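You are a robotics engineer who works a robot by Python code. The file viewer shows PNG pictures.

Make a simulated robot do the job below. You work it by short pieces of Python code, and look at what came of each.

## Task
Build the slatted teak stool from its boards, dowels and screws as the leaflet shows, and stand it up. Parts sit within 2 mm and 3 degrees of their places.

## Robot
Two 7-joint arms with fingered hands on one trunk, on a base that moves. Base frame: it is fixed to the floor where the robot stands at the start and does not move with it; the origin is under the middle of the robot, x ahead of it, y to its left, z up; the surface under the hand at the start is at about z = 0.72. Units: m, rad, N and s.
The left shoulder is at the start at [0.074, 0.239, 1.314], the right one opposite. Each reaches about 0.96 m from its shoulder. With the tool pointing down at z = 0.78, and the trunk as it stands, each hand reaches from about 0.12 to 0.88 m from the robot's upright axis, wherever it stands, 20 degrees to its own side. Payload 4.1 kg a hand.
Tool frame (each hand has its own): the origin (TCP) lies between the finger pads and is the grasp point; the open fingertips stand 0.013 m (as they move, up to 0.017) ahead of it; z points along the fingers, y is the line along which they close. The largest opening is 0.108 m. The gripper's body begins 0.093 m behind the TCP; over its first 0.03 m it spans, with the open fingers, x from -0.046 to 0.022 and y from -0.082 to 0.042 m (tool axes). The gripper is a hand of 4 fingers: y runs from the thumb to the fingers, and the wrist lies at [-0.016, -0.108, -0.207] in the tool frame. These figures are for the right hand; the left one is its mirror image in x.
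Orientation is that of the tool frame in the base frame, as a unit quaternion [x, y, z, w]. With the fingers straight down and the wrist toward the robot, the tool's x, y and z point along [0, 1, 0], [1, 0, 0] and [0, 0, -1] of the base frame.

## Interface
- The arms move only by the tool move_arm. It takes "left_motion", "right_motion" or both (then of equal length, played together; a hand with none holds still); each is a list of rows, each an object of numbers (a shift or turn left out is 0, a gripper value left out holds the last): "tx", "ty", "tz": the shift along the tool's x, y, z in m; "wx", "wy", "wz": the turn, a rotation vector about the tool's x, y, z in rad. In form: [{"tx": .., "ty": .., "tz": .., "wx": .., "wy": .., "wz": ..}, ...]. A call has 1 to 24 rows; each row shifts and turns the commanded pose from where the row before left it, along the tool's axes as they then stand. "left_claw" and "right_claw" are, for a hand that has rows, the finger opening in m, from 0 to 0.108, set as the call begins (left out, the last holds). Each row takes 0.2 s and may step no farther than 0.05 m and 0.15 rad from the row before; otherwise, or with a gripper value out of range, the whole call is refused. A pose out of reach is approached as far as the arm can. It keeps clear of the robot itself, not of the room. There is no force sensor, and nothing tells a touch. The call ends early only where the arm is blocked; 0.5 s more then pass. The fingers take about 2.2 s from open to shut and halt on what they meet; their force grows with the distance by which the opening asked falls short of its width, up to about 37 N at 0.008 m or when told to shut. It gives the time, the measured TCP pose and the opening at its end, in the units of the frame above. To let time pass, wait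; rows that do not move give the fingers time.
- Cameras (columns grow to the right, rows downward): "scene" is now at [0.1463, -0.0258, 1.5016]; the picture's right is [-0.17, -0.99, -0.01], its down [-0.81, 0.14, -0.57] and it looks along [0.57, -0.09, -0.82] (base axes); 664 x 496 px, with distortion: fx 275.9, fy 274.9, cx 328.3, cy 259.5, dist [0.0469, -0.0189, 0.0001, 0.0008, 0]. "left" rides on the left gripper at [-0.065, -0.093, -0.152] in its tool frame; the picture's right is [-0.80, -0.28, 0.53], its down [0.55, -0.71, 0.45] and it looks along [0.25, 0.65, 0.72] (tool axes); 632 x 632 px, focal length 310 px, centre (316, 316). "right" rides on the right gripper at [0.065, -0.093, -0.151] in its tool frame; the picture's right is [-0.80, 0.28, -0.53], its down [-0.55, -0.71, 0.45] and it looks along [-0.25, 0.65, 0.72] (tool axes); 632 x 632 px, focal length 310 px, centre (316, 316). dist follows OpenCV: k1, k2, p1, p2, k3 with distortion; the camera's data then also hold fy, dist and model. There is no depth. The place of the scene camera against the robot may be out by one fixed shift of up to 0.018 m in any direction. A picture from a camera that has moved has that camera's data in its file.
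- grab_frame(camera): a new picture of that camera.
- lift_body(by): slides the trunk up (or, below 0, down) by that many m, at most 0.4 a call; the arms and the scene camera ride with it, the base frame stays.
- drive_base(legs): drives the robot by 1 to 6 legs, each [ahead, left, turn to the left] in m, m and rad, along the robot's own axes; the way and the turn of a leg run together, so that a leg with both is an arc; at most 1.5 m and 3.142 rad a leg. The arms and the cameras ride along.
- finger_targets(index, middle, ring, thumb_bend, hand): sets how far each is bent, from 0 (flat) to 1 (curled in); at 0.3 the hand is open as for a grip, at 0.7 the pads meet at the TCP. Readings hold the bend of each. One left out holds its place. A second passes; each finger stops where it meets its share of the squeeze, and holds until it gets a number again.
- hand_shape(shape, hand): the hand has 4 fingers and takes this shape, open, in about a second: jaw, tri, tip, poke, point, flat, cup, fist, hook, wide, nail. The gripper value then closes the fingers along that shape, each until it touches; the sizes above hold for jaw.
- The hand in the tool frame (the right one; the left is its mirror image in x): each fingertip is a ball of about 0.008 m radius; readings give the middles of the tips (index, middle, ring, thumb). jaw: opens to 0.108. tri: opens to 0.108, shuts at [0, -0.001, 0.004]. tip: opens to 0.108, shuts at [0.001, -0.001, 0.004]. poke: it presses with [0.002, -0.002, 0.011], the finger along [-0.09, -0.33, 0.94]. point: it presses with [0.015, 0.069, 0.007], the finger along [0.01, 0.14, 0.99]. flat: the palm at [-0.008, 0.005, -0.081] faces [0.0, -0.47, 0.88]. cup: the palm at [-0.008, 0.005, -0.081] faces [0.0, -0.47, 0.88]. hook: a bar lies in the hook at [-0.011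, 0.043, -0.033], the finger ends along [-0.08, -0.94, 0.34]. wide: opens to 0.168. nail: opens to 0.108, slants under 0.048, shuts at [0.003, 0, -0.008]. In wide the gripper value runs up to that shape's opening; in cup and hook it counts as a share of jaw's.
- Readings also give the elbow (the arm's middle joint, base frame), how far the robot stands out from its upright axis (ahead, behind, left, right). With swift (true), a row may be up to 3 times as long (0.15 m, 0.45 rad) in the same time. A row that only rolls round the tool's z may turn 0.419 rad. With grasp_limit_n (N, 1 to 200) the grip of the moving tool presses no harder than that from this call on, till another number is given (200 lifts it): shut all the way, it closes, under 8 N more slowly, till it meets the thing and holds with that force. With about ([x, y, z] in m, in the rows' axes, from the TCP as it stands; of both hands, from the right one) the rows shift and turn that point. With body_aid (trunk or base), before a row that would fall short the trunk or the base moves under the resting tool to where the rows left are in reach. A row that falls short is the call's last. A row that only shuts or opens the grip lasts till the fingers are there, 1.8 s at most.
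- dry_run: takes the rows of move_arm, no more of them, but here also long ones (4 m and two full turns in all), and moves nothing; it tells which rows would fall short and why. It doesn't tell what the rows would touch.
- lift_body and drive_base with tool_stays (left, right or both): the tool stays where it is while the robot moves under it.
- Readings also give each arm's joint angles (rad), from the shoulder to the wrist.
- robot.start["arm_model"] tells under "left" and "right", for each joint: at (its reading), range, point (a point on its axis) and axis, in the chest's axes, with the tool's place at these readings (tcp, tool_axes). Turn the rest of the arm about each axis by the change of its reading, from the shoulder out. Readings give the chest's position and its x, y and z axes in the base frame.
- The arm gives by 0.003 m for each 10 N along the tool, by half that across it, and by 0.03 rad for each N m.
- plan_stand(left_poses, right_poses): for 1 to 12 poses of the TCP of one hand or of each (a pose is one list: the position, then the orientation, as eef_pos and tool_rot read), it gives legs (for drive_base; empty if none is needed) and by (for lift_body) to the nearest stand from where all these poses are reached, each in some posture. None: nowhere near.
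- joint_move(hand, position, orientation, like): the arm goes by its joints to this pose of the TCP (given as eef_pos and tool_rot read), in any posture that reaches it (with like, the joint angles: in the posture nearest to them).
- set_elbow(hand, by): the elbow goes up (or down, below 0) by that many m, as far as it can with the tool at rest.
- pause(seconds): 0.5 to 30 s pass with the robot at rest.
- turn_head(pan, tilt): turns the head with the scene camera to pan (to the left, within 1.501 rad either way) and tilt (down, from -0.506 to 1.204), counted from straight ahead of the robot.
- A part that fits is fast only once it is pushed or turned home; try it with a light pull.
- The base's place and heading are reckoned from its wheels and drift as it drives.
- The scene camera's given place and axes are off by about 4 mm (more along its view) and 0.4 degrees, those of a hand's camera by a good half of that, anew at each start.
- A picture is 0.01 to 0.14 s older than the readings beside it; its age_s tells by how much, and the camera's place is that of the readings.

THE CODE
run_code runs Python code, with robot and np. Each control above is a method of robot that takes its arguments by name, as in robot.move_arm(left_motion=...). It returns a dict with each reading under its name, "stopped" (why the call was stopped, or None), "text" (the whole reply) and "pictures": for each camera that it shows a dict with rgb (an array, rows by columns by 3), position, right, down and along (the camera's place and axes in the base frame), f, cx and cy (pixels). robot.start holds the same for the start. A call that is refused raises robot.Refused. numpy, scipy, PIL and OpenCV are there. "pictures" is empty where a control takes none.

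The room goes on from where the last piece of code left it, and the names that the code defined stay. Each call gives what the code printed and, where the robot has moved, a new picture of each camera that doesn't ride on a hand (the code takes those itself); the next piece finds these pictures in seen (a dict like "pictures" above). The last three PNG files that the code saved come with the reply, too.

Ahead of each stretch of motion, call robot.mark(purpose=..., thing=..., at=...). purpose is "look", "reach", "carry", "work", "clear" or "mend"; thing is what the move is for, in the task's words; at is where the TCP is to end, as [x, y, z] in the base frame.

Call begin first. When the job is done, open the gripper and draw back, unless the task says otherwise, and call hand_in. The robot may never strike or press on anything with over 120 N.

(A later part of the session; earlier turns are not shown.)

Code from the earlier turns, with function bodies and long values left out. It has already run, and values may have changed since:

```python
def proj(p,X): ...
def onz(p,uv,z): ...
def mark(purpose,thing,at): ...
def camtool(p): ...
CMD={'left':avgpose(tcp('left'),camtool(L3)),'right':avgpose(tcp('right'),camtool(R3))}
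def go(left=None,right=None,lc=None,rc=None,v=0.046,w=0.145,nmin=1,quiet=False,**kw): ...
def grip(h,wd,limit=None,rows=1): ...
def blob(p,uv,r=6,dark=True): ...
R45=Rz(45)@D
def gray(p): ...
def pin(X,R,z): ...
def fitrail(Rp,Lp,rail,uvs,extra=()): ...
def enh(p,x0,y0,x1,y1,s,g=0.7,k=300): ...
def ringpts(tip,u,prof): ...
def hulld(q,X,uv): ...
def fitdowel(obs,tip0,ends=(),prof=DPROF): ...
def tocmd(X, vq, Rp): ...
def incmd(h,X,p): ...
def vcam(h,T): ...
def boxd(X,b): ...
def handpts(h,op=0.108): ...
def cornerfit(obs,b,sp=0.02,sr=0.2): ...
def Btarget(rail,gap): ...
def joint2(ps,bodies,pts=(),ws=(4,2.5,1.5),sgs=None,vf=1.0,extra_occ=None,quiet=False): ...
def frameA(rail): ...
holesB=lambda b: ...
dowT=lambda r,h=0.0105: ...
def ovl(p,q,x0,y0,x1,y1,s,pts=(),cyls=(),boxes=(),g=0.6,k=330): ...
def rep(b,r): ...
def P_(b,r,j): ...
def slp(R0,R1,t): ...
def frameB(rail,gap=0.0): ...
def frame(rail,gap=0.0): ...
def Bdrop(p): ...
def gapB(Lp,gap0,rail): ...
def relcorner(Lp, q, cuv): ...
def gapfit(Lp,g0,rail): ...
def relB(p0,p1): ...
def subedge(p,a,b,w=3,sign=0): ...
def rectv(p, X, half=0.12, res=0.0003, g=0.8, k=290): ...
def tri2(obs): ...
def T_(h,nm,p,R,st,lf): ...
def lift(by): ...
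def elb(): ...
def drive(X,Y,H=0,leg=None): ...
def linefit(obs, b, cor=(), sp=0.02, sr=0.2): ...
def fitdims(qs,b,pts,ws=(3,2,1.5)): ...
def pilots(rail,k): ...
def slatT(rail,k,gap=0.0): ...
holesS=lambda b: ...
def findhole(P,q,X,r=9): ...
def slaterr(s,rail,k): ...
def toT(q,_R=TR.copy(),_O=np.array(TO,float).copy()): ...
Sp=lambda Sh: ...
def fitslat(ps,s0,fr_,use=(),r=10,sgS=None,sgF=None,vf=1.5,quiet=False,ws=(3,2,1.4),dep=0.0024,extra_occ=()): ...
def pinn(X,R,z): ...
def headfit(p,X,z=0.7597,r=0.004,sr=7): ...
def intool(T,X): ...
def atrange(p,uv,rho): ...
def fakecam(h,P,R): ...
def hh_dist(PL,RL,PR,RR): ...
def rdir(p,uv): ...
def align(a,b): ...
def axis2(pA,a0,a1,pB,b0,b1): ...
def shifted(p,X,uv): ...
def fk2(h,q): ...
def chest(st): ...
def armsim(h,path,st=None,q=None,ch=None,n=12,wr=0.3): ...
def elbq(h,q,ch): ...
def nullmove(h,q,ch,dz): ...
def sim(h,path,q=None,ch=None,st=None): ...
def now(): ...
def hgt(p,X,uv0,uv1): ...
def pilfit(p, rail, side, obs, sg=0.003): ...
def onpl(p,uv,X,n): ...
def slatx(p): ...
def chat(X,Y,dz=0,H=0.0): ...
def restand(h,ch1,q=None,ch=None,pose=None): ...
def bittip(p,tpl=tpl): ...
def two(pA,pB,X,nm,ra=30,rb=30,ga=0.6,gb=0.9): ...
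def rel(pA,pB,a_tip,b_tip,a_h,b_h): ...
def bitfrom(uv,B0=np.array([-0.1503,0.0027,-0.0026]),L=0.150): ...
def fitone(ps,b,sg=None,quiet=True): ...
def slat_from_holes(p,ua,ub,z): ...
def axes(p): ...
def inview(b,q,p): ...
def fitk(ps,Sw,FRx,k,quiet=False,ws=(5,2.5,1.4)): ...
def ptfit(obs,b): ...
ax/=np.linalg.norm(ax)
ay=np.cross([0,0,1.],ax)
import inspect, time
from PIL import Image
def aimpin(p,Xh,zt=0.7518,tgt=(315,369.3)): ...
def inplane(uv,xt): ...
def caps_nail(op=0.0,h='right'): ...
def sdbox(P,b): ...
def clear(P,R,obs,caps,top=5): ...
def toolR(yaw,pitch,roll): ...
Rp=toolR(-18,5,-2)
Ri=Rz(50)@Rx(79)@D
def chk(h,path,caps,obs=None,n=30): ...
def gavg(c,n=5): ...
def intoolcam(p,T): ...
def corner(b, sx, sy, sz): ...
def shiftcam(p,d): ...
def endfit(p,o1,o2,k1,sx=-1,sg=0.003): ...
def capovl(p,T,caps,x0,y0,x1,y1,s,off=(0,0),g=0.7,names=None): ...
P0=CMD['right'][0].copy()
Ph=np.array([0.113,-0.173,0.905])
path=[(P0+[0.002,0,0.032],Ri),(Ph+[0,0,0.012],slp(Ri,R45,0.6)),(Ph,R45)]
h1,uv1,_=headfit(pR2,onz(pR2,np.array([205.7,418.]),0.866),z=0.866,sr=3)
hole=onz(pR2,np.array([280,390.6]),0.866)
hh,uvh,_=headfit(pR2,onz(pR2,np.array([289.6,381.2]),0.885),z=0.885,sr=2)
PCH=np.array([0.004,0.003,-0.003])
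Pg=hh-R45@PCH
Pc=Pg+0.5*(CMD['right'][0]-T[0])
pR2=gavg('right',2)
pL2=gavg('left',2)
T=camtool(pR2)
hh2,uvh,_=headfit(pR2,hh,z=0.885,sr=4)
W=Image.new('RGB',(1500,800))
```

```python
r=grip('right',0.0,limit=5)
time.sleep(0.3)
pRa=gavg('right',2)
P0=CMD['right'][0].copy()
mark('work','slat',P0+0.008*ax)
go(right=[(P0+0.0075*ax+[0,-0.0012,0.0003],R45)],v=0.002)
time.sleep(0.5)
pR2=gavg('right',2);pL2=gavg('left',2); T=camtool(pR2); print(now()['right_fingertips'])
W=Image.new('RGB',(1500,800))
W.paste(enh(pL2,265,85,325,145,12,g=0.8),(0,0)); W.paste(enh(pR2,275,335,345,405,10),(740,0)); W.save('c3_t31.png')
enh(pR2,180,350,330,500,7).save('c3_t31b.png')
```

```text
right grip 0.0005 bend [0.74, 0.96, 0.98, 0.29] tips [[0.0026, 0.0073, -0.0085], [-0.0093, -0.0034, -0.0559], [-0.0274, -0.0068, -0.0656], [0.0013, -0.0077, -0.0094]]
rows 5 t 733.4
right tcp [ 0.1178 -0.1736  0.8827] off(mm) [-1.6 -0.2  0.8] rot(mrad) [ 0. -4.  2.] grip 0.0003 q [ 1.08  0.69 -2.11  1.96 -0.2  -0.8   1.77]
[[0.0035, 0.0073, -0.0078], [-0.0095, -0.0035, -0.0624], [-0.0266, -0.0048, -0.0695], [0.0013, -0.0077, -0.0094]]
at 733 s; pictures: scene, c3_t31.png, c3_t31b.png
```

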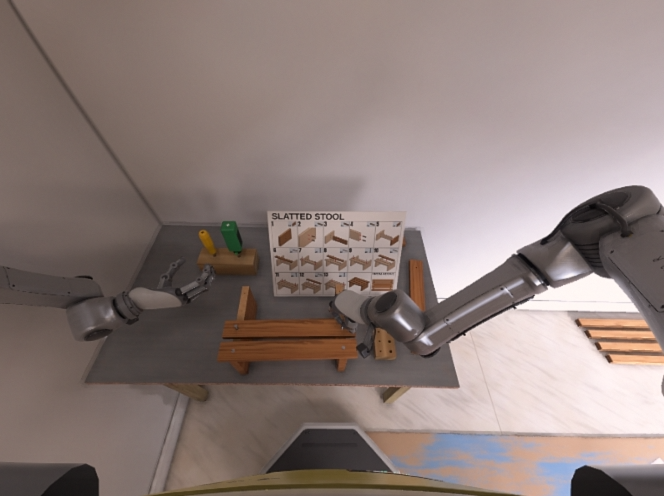

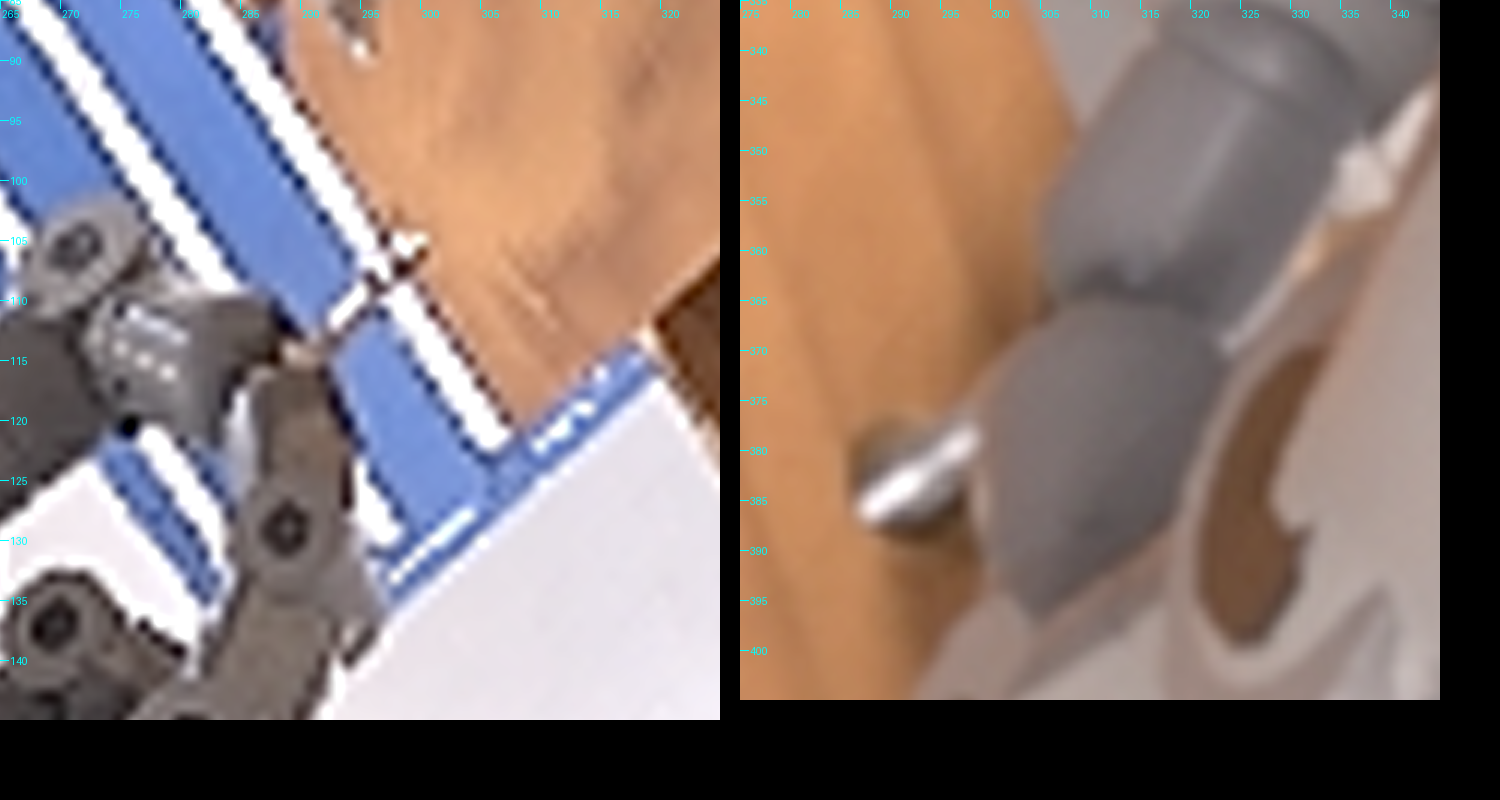

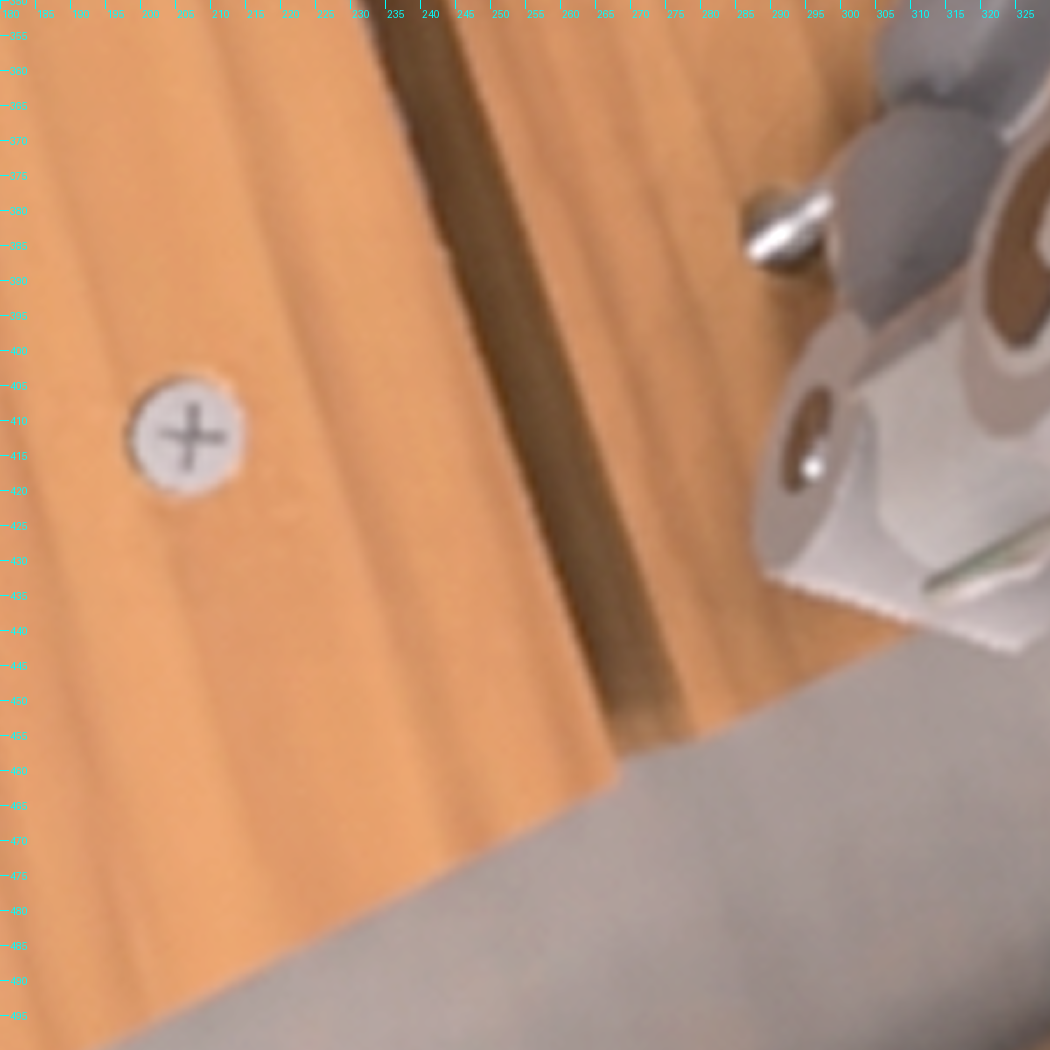

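```python
from scipy.ndimage import map_coordinates, gaussian_filter1d
def gap(p,Xa,span=0.016,z=0.866,half=0.012,quiet=False):
    g=p['rgb'].astype(float)[...,0]; ts=np.arange(-span,span,0.0001); prof_=0
    for dy in np.linspace(-half,half,25):
        uv=np.array([proj(p,np.array([Xa[0],Xa[1],z])+t*ax+dy*ay) for t in ts]); prof_=prof_+map_coordinates(g,[uv[:,1],uv[:,0]],order=1)/25
    d=gaussian_filter1d(prof_,3,order=1); i=d.argmin(); j=i+d[i:].argmax()
    if not quiet: print('edges',round(ts[i]*1000,2),round(ts[j]*1000,2),'gap',round((ts[j]-ts[i])*1000,2),'grad',np.round([d[i],d[j]],1))
    return ts[i],ts[j]
h1,uv1,_=headfit(pR2,onz(pR2,np.array([207,412.3]),0.866),z=0.866,sr=2)
a_,b_=gap(pR2,h1+0.029*ax)
hole=onz(pR2,np.array([292,383.]),0.866); print('hole',np.round([(hole-h1)@ax*1000-58,(hole-h1)@ay*1000],1))
print(hgt(pR2,hole,(292,383),(309,371)))
print(onpl(pL2,(288.5,116.5),hole,ay)-onpl(pL2,(299,105.8),hole,ay))
```

```text
edges -5.6 1.7 gap 7.3 grad [-6.5  5.2]
hole [-3.3  0. ]
[-0.0002  0.0007  0.0215]
[0.0009 0.     0.0198]
at 733 s; pictures: none, as the robot has not moved
```

```python
P0=CMD['right'][0].copy()
go(right=[(P0+0.0038*ax,R45)],v=0.002)
time.sleep(0.6)
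pR2=gavg('right',2);pL2=gavg('left',2); T=camtool(pR2); print(now()['right_fingertips'])
h1,uv1,_=headfit(pR2,h1,z=0.866,sr=4)
a_,b_=gap(pR2,h1+0.029*ax)
W=Image.new('RGB',(1500,800))
W.paste(enh(pL2,265,85,325,145,12,g=0.8),(0,0)); W.paste(enh(pR2,275,335,345,405,10),(740,0)); W.save('c3_t32.png')
```

```text
rows 2 t 734.2
right tcp [ 0.1233 -0.1743  0.8834] off(mm) [ 0.1 -1.   1.5] rot(mrad) [ 0. -2.  2.] grip 0.0002 q [ 1.08  0.69 -2.1   1.96 -0.2  -0.78  1.77]
[[0.0035, 0.0073, -0.0078], [-0.0095, -0.0035, -0.0624], [-0.0266, -0.0048, -0.0695], [0.0013, -0.0077, -0.0094]]
edges -5.8 5.0 gap 10.8 grad [-4.5  4.2]
at 734 s; pictures: scene, c3_t32.png
```

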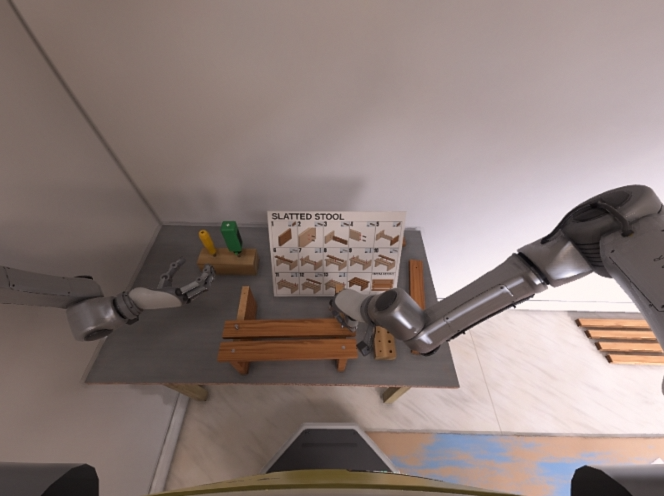

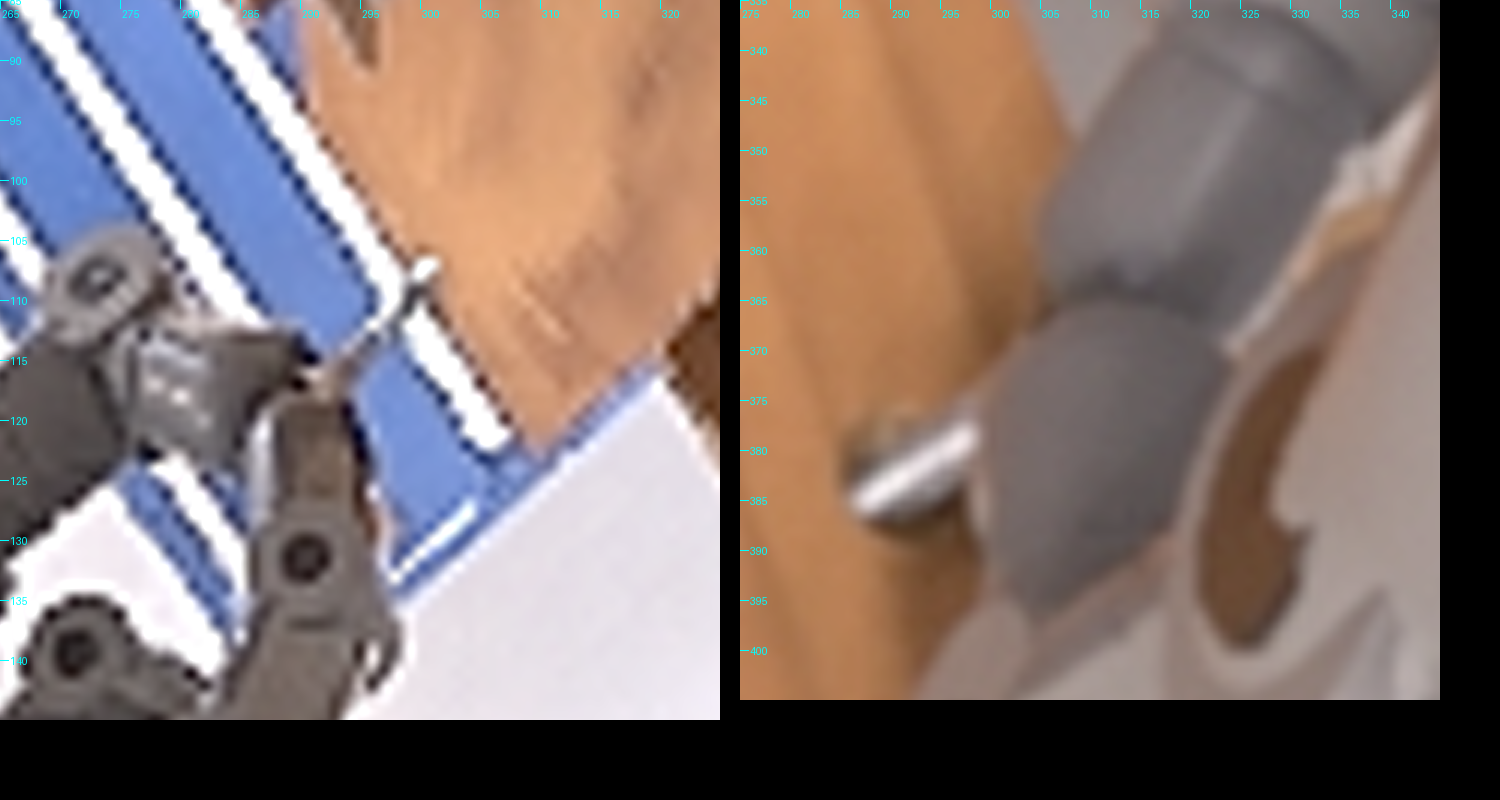

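```python
P0=CMD['right'][0].copy()
mark('carry','screw',P0+[-0.001,0,-0.004])
go(right=[(P0+0.0006*ax+[0,0.0003,-0.001],R45),(P0-0.0014*ax+[0,0.0005,-0.0042],R45)],v=0.0016)
time.sleep(0.6)
pR2=gavg('right',2);pL2=gavg('left',2); T=camtool(pR2); print(now()['right_fingertips'])
h1,uv1,_=headfit(pR2,h1,z=0.866,sr=4)
a_,b_=gap(pR2,h1+0.029*ax)
W=Image.new('RGB',(1500,800))
W.paste(enh(pL2,265,85,325,145,12,g=0.8),(0,0)); W.paste(enh(pR2,275,335,345,405,10),(740,0)); W.save('c3_t33.png')
```

```text
rows 5 t 735.6
right tcp [ 0.1228 -0.1729  0.8809] off(mm) [ 0.9 -0.   3.2] rot(mrad) [ 3. -6.  2.] grip 0.0019 q [ 1.08  0.68 -2.1   1.95 -0.2  -0.78  1.77]
[[0.0048, 0.0061, -0.0085], [-0.0095, -0.0035, -0.0624], [-0.0266, -0.0048, -0.0695], [0.0007, -0.0088, -0.0096]]
edges -5.8 5.7 gap 11.5 grad [-4.6  4.4]
at 736 s; pictures: scene, c3_t33.png
```

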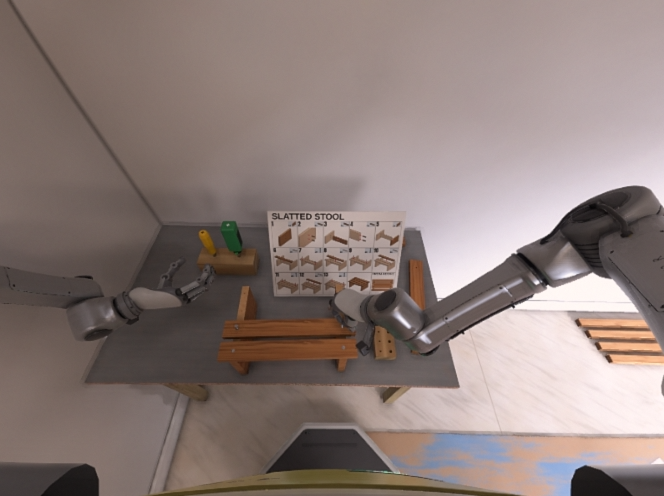

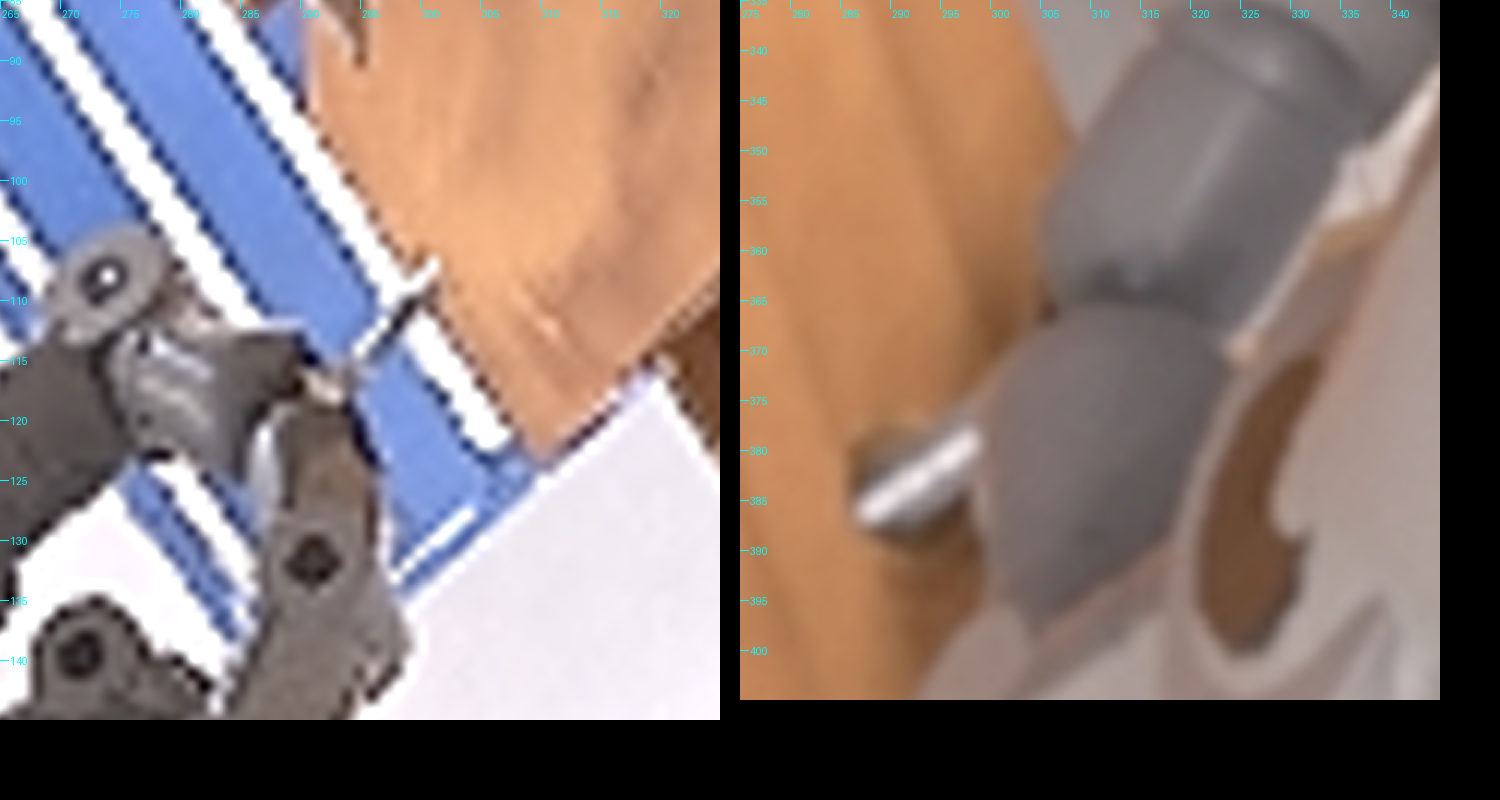

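```python
P0=CMD['right'][0].copy()
go(right=[(P0+[0,0,0.0045],R45),(P0-0.0015*ax+[0,0,0.005],R45)],v=0.003)
time.sleep(0.6)
pR2=gavg('right',2);pL2=gavg('left',2); T=camtool(pR2); print(now()['right_fingertips'])
h1,uv1,_=headfit(pR2,h1,z=0.866,sr=4)
a_,b_=gap(pR2,h1+0.029*ax)
W=Image.new('RGB',(1500,800))
W.paste(enh(pL2,275,95,315,135,18,g=0.8),(0,0)); W.paste(enh(pR2,275,350,325,400,14),(740,0)); W.save('c3_t34.png')
hole=h1+(0.029+b_+0.023)*ax; print(proj(pR2,hole),proj(pR2,hole+[0,0,0.008]),proj(pR2,hole+[0,0,0.019]))
```

```text
rows 3 t 736.6
right tcp [ 0.1189 -0.1748  0.8841] off(mm) [-1.4 -1.8  1.4] rot(mrad) [ 0. -2.  2.] grip 0.0006 q [ 1.07  0.69 -2.1   1.96 -0.2  -0.8   1.76]
[[0.0028, 0.0073, -0.0076], [-0.0095, -0.0044, -0.0608], [-0.027, -0.0061, -0.0681], [0.0018, -0.008, -0.0095]]
edges -5.8 5.2 gap 11.0 grad [-4.6  4.5]
[291.9889 382.7616] [298.2031 378.9399] [307.3859 373.2925]
at 737 s; pictures: scene, c3_t34.png
```

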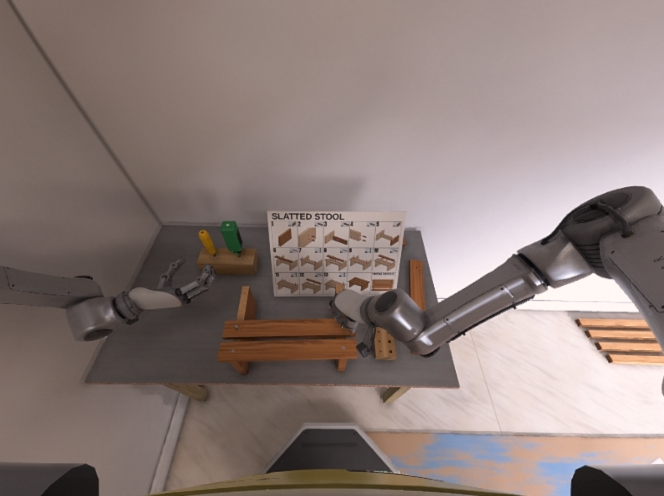

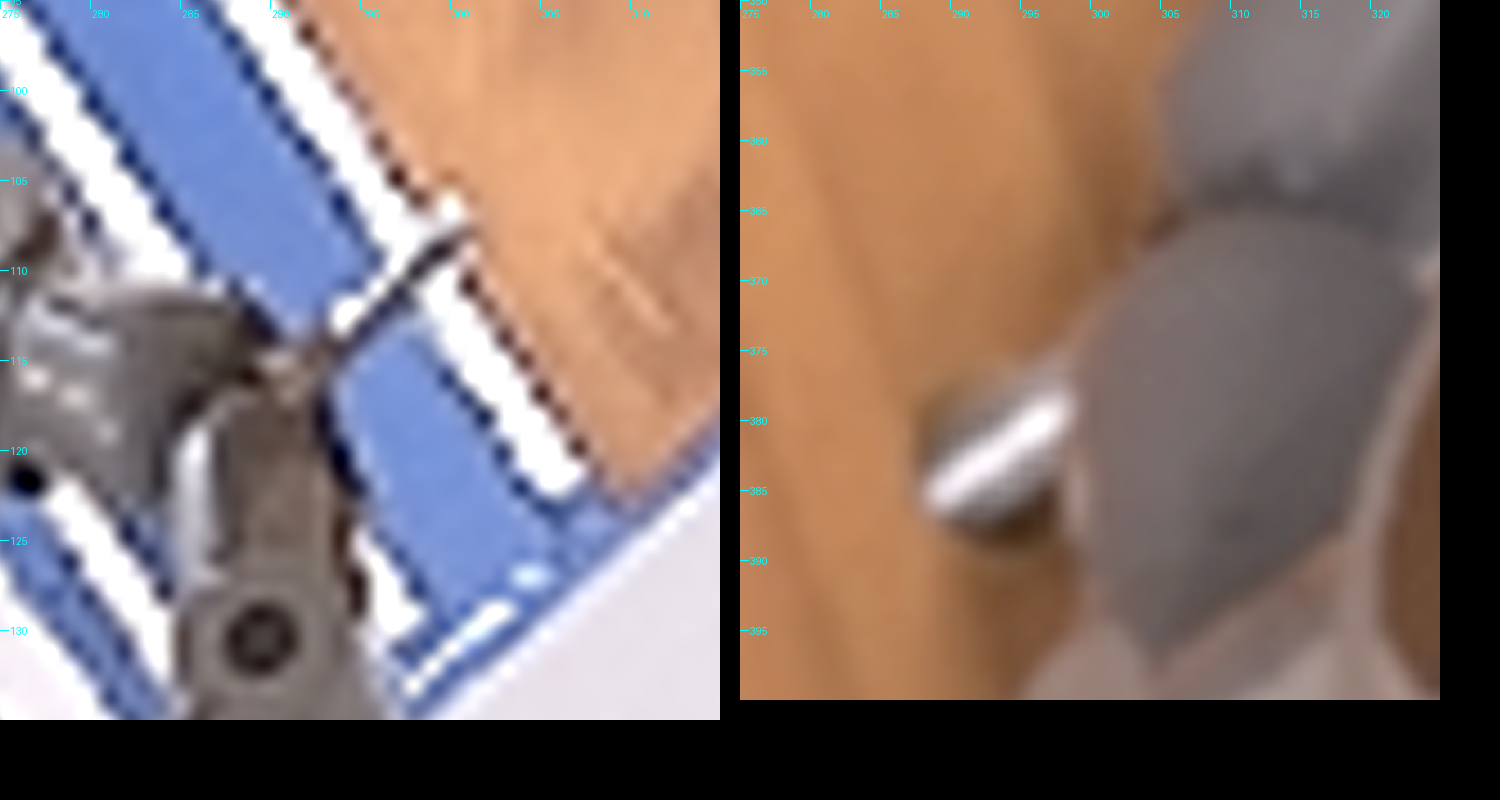

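```python
P0=CMD['right'][0].copy()
go(right=[(P0+[-0.0003,0.0003,-0.0038],R45)],v=0.0016)
time.sleep(0.6)
pR2=gavg('right',2);pL2=gavg('left',2); T=camtool(pR2); print(now()['right_fingertips'])
h1,uv1,_=headfit(pR2,h1,z=0.866,sr=4)
a_,b_=gap(pR2,h1+0.029*ax)
W=Image.new('RGB',(1500,800))
W.paste(enh(pL2,275,95,315,135,18,g=0.8),(0,0)); W.paste(enh(pR2,275,350,325,400,14),(740,0)); W.save('c3_t35.png')
```

```text
rows 3 t 737.7
right tcp [ 0.1213 -0.1725  0.8815] off(mm) [1.3 0.1 2.6] rot(mrad) [ 3. -6.  2.] grip 0.0018 q [ 1.07  0.68 -2.1   1.96 -0.2  -0.79  1.76]
[[0.0028, 0.0073, -0.0076], [-0.0091, -0.0046, -0.0578], [-0.0266, -0.0055, -0.0673], [0.0018, -0.008, -0.0095]]
edges -5.8 5.4 gap 11.2 grad [-4.7  4.5]
at 738 s; pictures: scene, c3_t35.png
```

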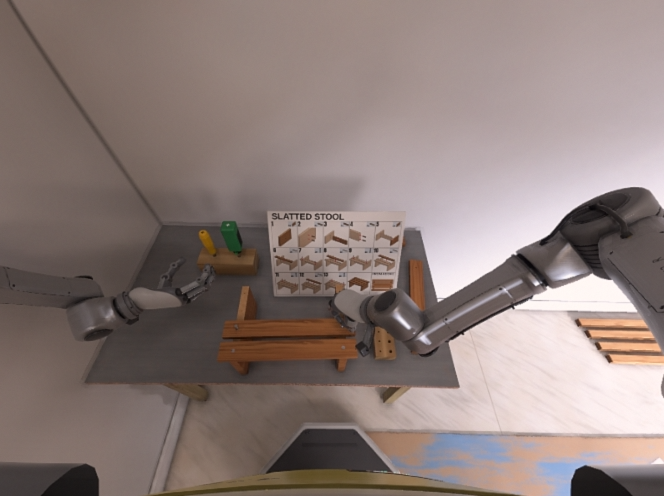

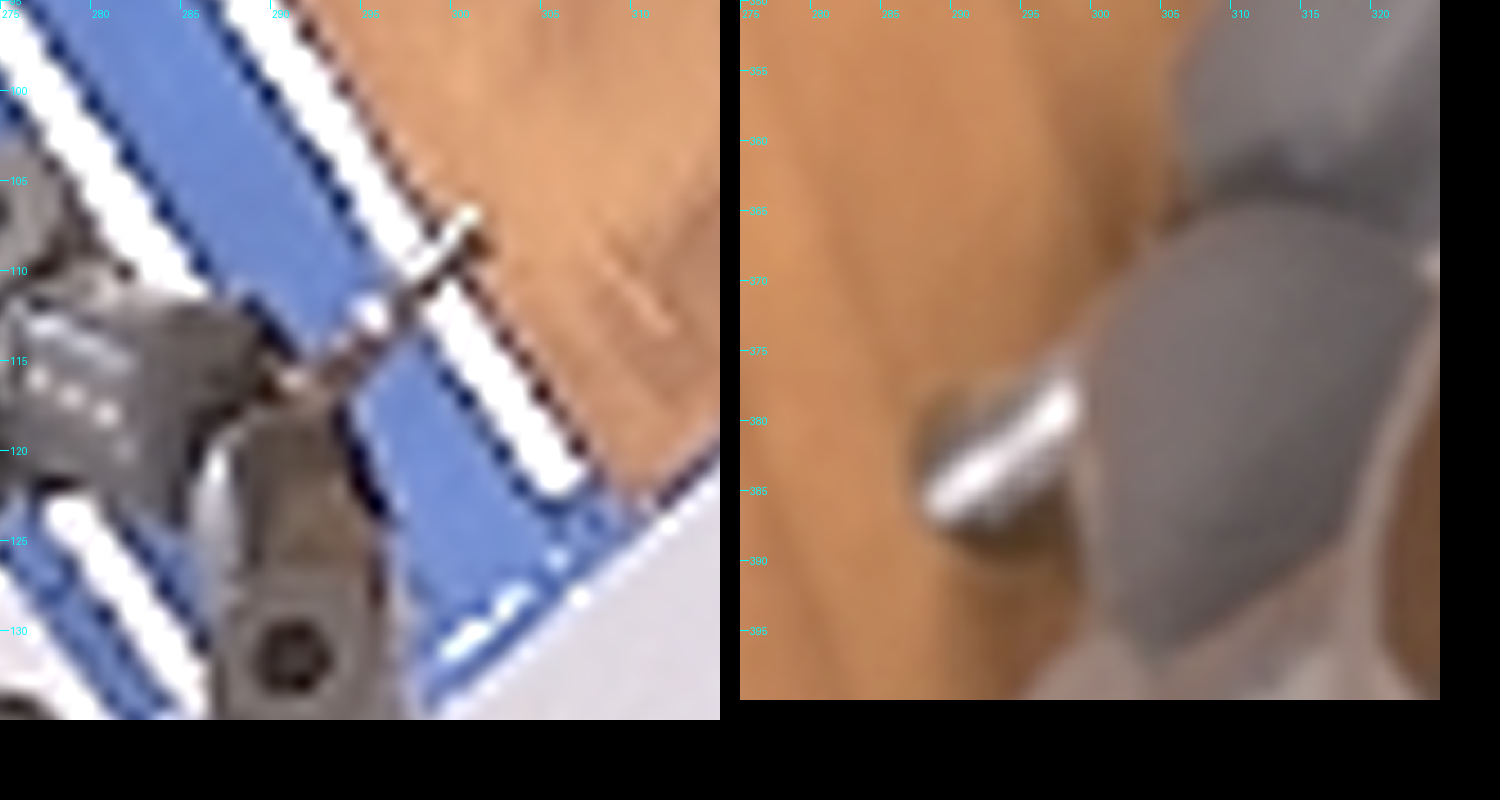

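```python
for dy in(-0.02,0.05,0.12,0.2,0.25): print(dy,end=' '); gap(pR2,h1+0.029*ax+dy*ay)
def endY(p,Xa,z=0.866,half=0.012,span=0.006):
    im=p['rgb'].astype(float); g=im[...,0]-im[...,2]; ts=np.arange(-span,span,0.0001); pr=0
    for dx in np.linspace(-half,half,25):
        uv=np.array([proj(p,np.array([Xa[0],Xa[1],z])+t*ay+dx*ax) for t in ts]); pr=pr+map_coordinates(g,[uv[:,1],uv[:,0]],order=1)/25
    d=gaussian_filter1d(pr,3,order=1); return round(ts[np.abs(d).argmax()]*1000,2)
print('end s1',endY(pR2,h1-0.0354*ay+0.01*ax,half=0.008),endY(pR2,h1-0.0354*ay-0.01*ax,half=0.008),'end s2',endY(pR2,h1-0.0354*ay+0.043*ax,half=0.005))
q=fakecam('right',np.array([0.1777,-0.2707,0.7687]),Rp)
im=np.array(Image.open('c3_r14b.png')); q['rgb']=im
p3=onz(q,blob(q,(178,176),r=10)[0],0.850); p4=onz(q,blob(q,(218,72),r=8)[0],0.850); print(p3,p4,np.linalg.norm(p4-p3))
dr=(p4-p3)/np.linalg.norm(p4-p3); nn=np.array([-dr[1],dr[0],0])
ho=np.mean([onz(q,np.array(u,float),0.866) for u in[(73,351),(158,351),(110,319),(122,387)]],0); print('hole',ho,(ho-p3)@dr+0.058,(ho-p3)@nn, np.degrees(np.arctan2(dr[1],dr[0])))
for u in[(333,294),(346,561)]: c=onz(q,np.array(u,float),0.866); print((c-p3)@dr,(c-p3)@nn)
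enh(pR2,180,350,330,500,7).save('c3_t35b.png')
```

```text
-0.02 edges -5.8 5.3 gap 11.1 grad [-2.8  3.2]
0.05 edges -5.6 5.9 gap 11.5 grad [-5.6  4.7]
0.12 edges -5.3 6.4 gap 11.7 grad [-4.   4.1]
0.2 edges -4.9 7.0 gap 11.9 grad [-3.6  3.6]
0.25 edges -4.7 7.2 gap 11.9 grad [-4.2  3.6]
end s1 -0.1 -0.1 end s2 -0.3
[ 0.1819 -0.1667  0.85  ] [ 0.244  -0.1648  0.85  ] 0.062083328531471464
hole [ 0.1259 -0.1689  0.866 ] 0.001971595871772744 -0.00043915821513591715 1.7907298970850911
-0.030454929802219217 -0.0377692118482552
-0.07993489860432323 -0.03823863273621977
at 738 s; pictures: c3_t35b.png
```

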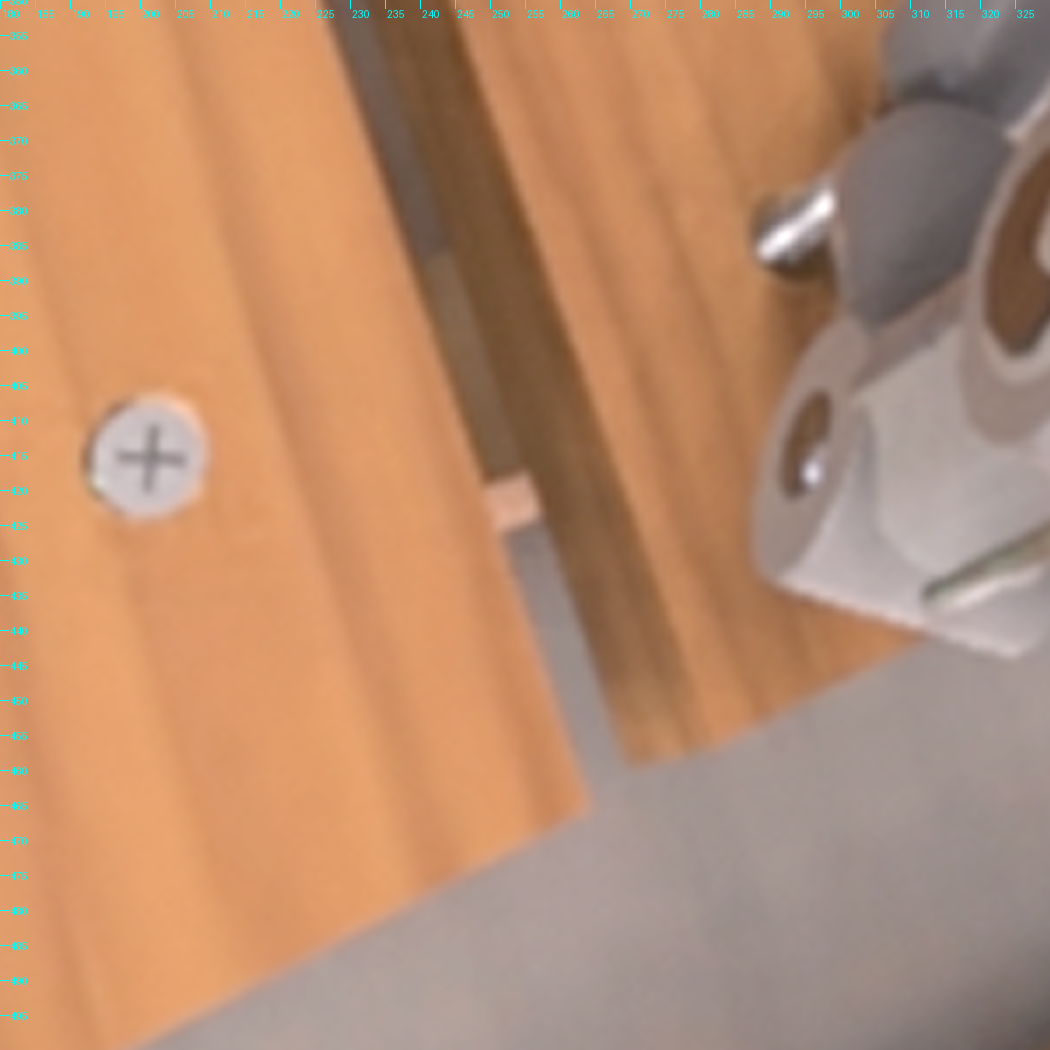

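```python
def relcam(p,h1):
    h,uv,_=headfit(p,h1,z=0.866,sr=5); return p['position']-h,h
c0,h1=relcam(pR2,h1); print(c0)
P0=CMD['right'][0].copy()
go(right=[(P0+[0,0,0.0038],R45),(P0+[-0.0014,-0.001,0.0038],R45)],v=0.003)
time.sleep(0.6)
pR2=gavg('right',2);pL2=gavg('left',2); c1,h1=relcam(pR2,h1); print((c1-c0)*1000)
a_,b_=gap(pR2,h1+0.029*ax)
W=Image.new('RGB',(1500,800))
W.paste(enh(pL2,275,95,315,135,18,g=0.8),(0,0)); W.paste(enh(pR2,275,350,325,400,14),(740,0)); W.save('c3_t36.png')
hole=h1+(0.029+b_+0.023)*ax; print(proj(pR2,hole),proj(pR2,hole+[0,0,0.008]),proj(pR2,hole+[0,0,0.02]))
```

```text
[-0.0505 -0.0217  0.1663]
rows 3 t 738.8
right tcp [ 0.1186 -0.1735  0.8823] off(mm) [ 0.   0.1 -0.4] rot(mrad) [ 0. -4.  2.] grip 0.0007 q [ 1.07  0.69 -2.1   1.97 -0.2  -0.8   1.76]
[-2.1997 -0.5905  0.5704]
edges -5.7 5.0 gap 10.7 grad [-4.4  4.4]
[293.6339 381.9376] [299.906  378.0856] [310.0547 371.8526]
at 739 s; pictures: scene, c3_t36.png
```

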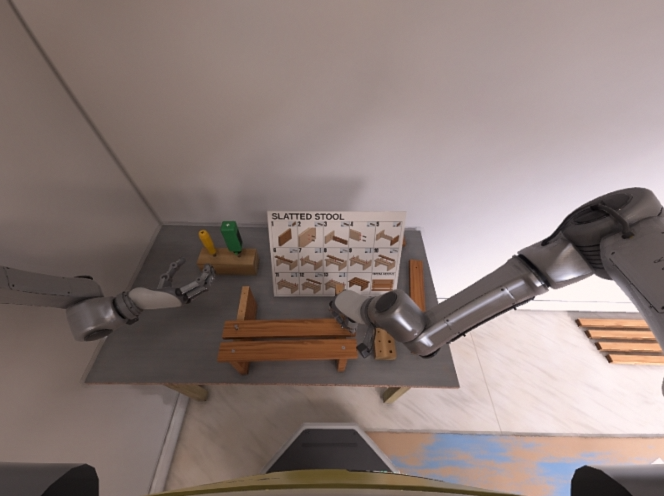

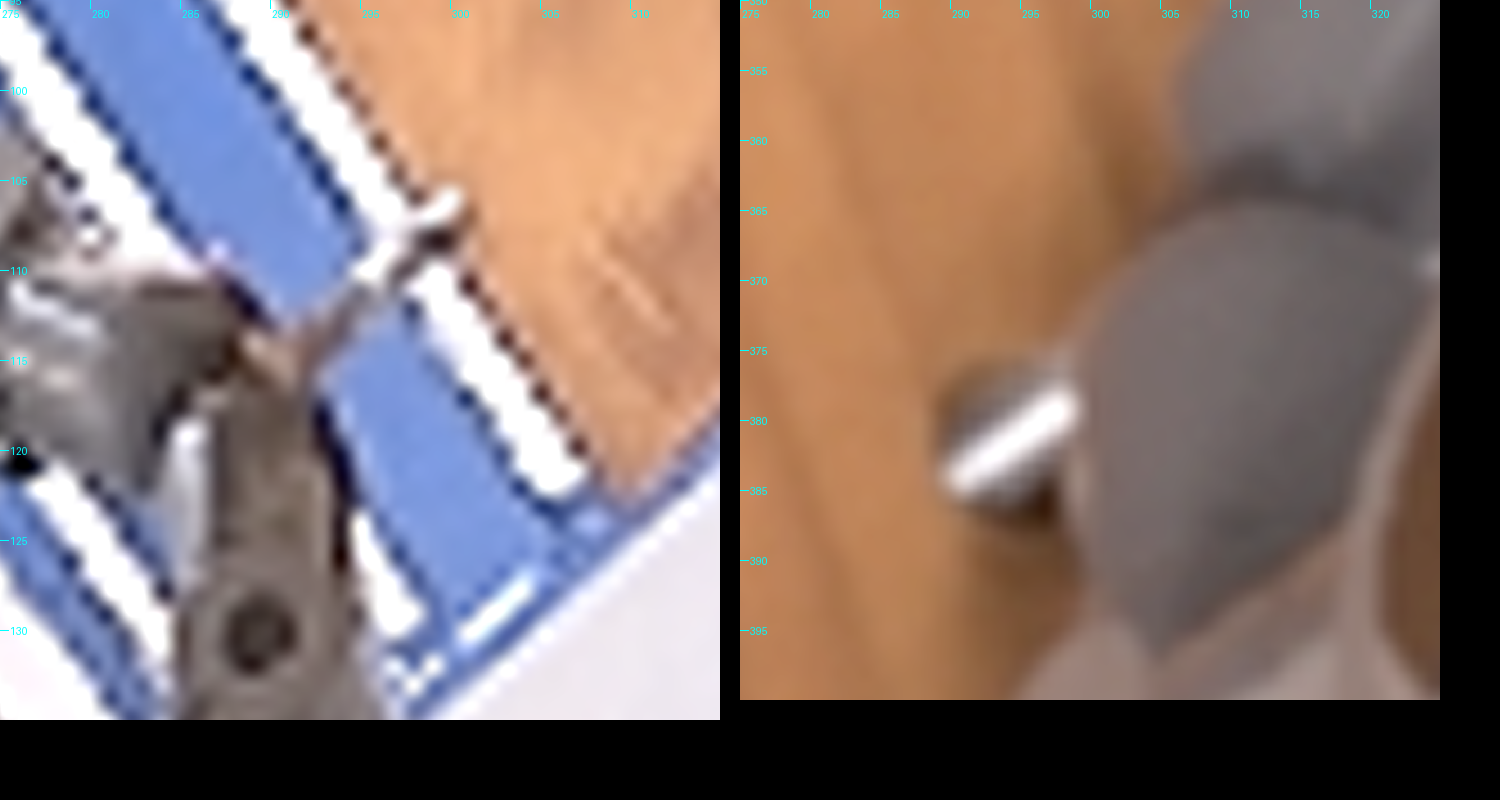

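```python
P0=CMD['right'][0].copy(); print(P0)
mark('work','slat',P0+0.006*ax)
go(right=[(P0+0.0058*ax+[0,0.0003,0.0],R45)],v=0.002)
time.sleep(0.6)
pR2=gavg('right',2);pL2=gavg('left',2); c1,h1=relcam(pR2,h1); print((c1-c0)*1000)
a_,b_=gap(pR2,h1+0.029*ax)
W=Image.new('RGB',(1500,800))
W.paste(enh(pL2,275,95,315,135,18,g=0.8),(0,0)); W.paste(enh(pR2,275,350,325,400,14),(740,0)); W.save('c3_t37.png')
hole=h1+(0.029+b_+0.023)*ax; print(proj(pR2,hole),proj(pR2,hole+[0,0,0.008]),proj(pR2,hole+[0,0,0.02]))
```

```text
[ 0.1186 -0.1737  0.8827]
rows 3 t 739.7
right tcp [ 0.1243 -0.1737  0.8824] off(mm) [-0.1 -0.5 -0.3] rot(mrad) [ 0. -2.  2.] grip 0.002 q [ 1.08  0.68 -2.1   1.95 -0.2  -0.78  1.77]
[ 2.5083 -0.8605  1.1835]
edges -5.8 7.3 gap 13.1 grad [-4.6  4.1]
[289.7532 382.4968] [295.9433 378.6443] [305.9633 372.4082]
at 740 s; pictures: scene, c3_t37.png
```

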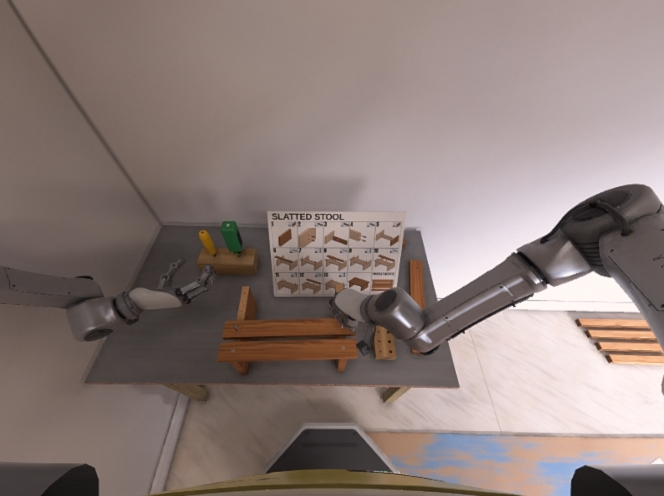

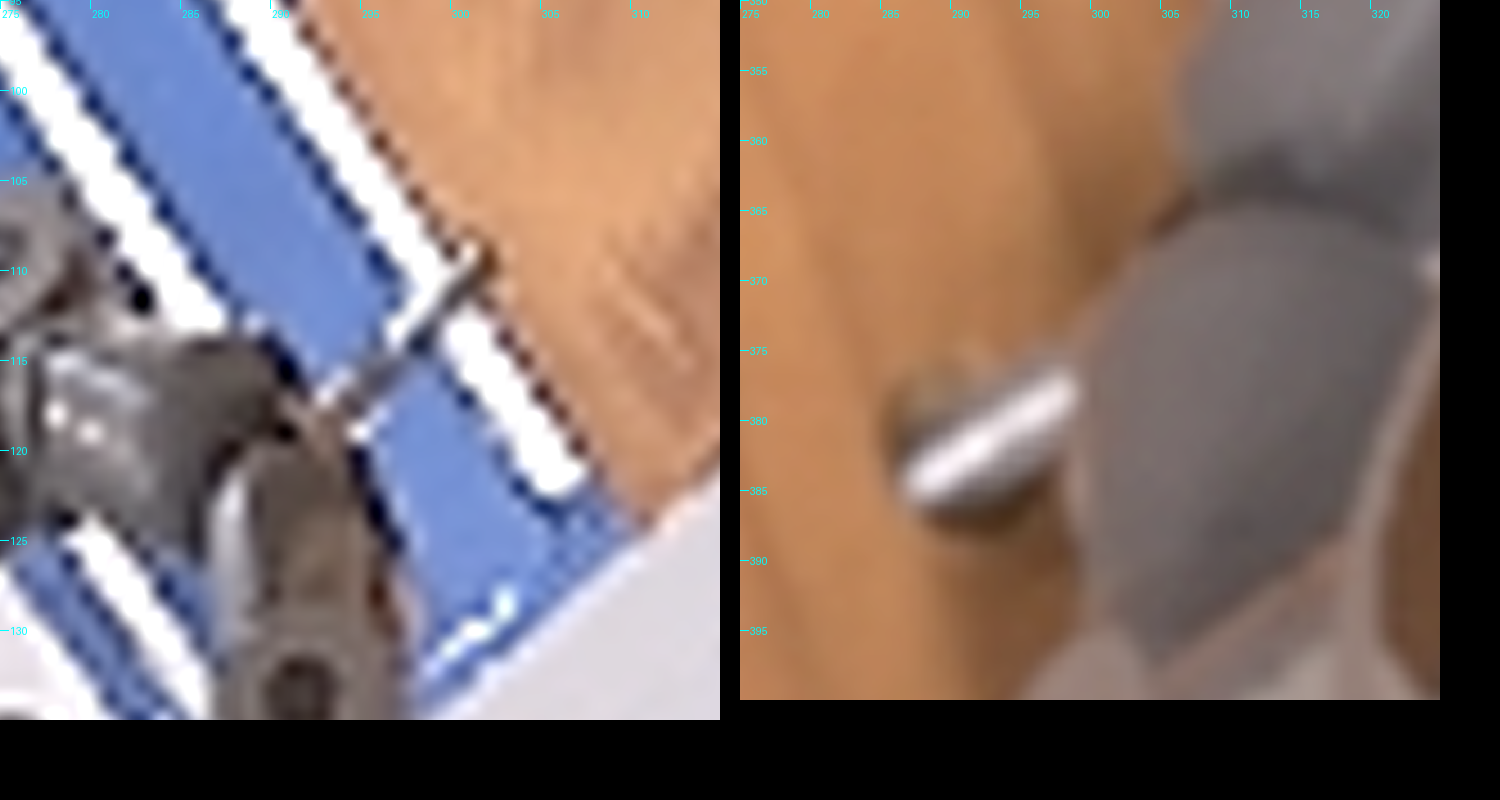

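```python
P0=CMD['right'][0].copy()
mark('carry','screw',P0+[0,0,-0.004])
go(right=[(P0+[-0.0008,0,-0.0036],R45)],v=0.0016)
time.sleep(0.6)
pR2=gavg('right',2);pL2=gavg('left',2); c1,h1=relcam(pR2,h1); print((c1-c0)*1000)
a_,b_=gap(pR2,h1+0.029*ax)
W=Image.new('RGB',(1500,800))
W.paste(enh(pL2,275,95,315,135,18,g=0.8),(0,0)); W.paste(enh(pR2,275,350,325,400,14),(740,0)); W.save('c3_t38.png')
```

```text
rows 3 t 740.5
right tcp [ 0.123  -0.1739  0.8801] off(mm) [-0.6 -0.7  1. ] rot(mrad) [ 0. -4.  2.] grip 0.0026 q [ 1.08  0.68 -2.1   1.95 -0.2  -0.78  1.77]
[ 3.2104 -0.6019 -1.3295]
edges -5.8 7.6 gap 13.4 grad [-4.8  4.2]
at 740 s; pictures: scene, c3_t38.png
```

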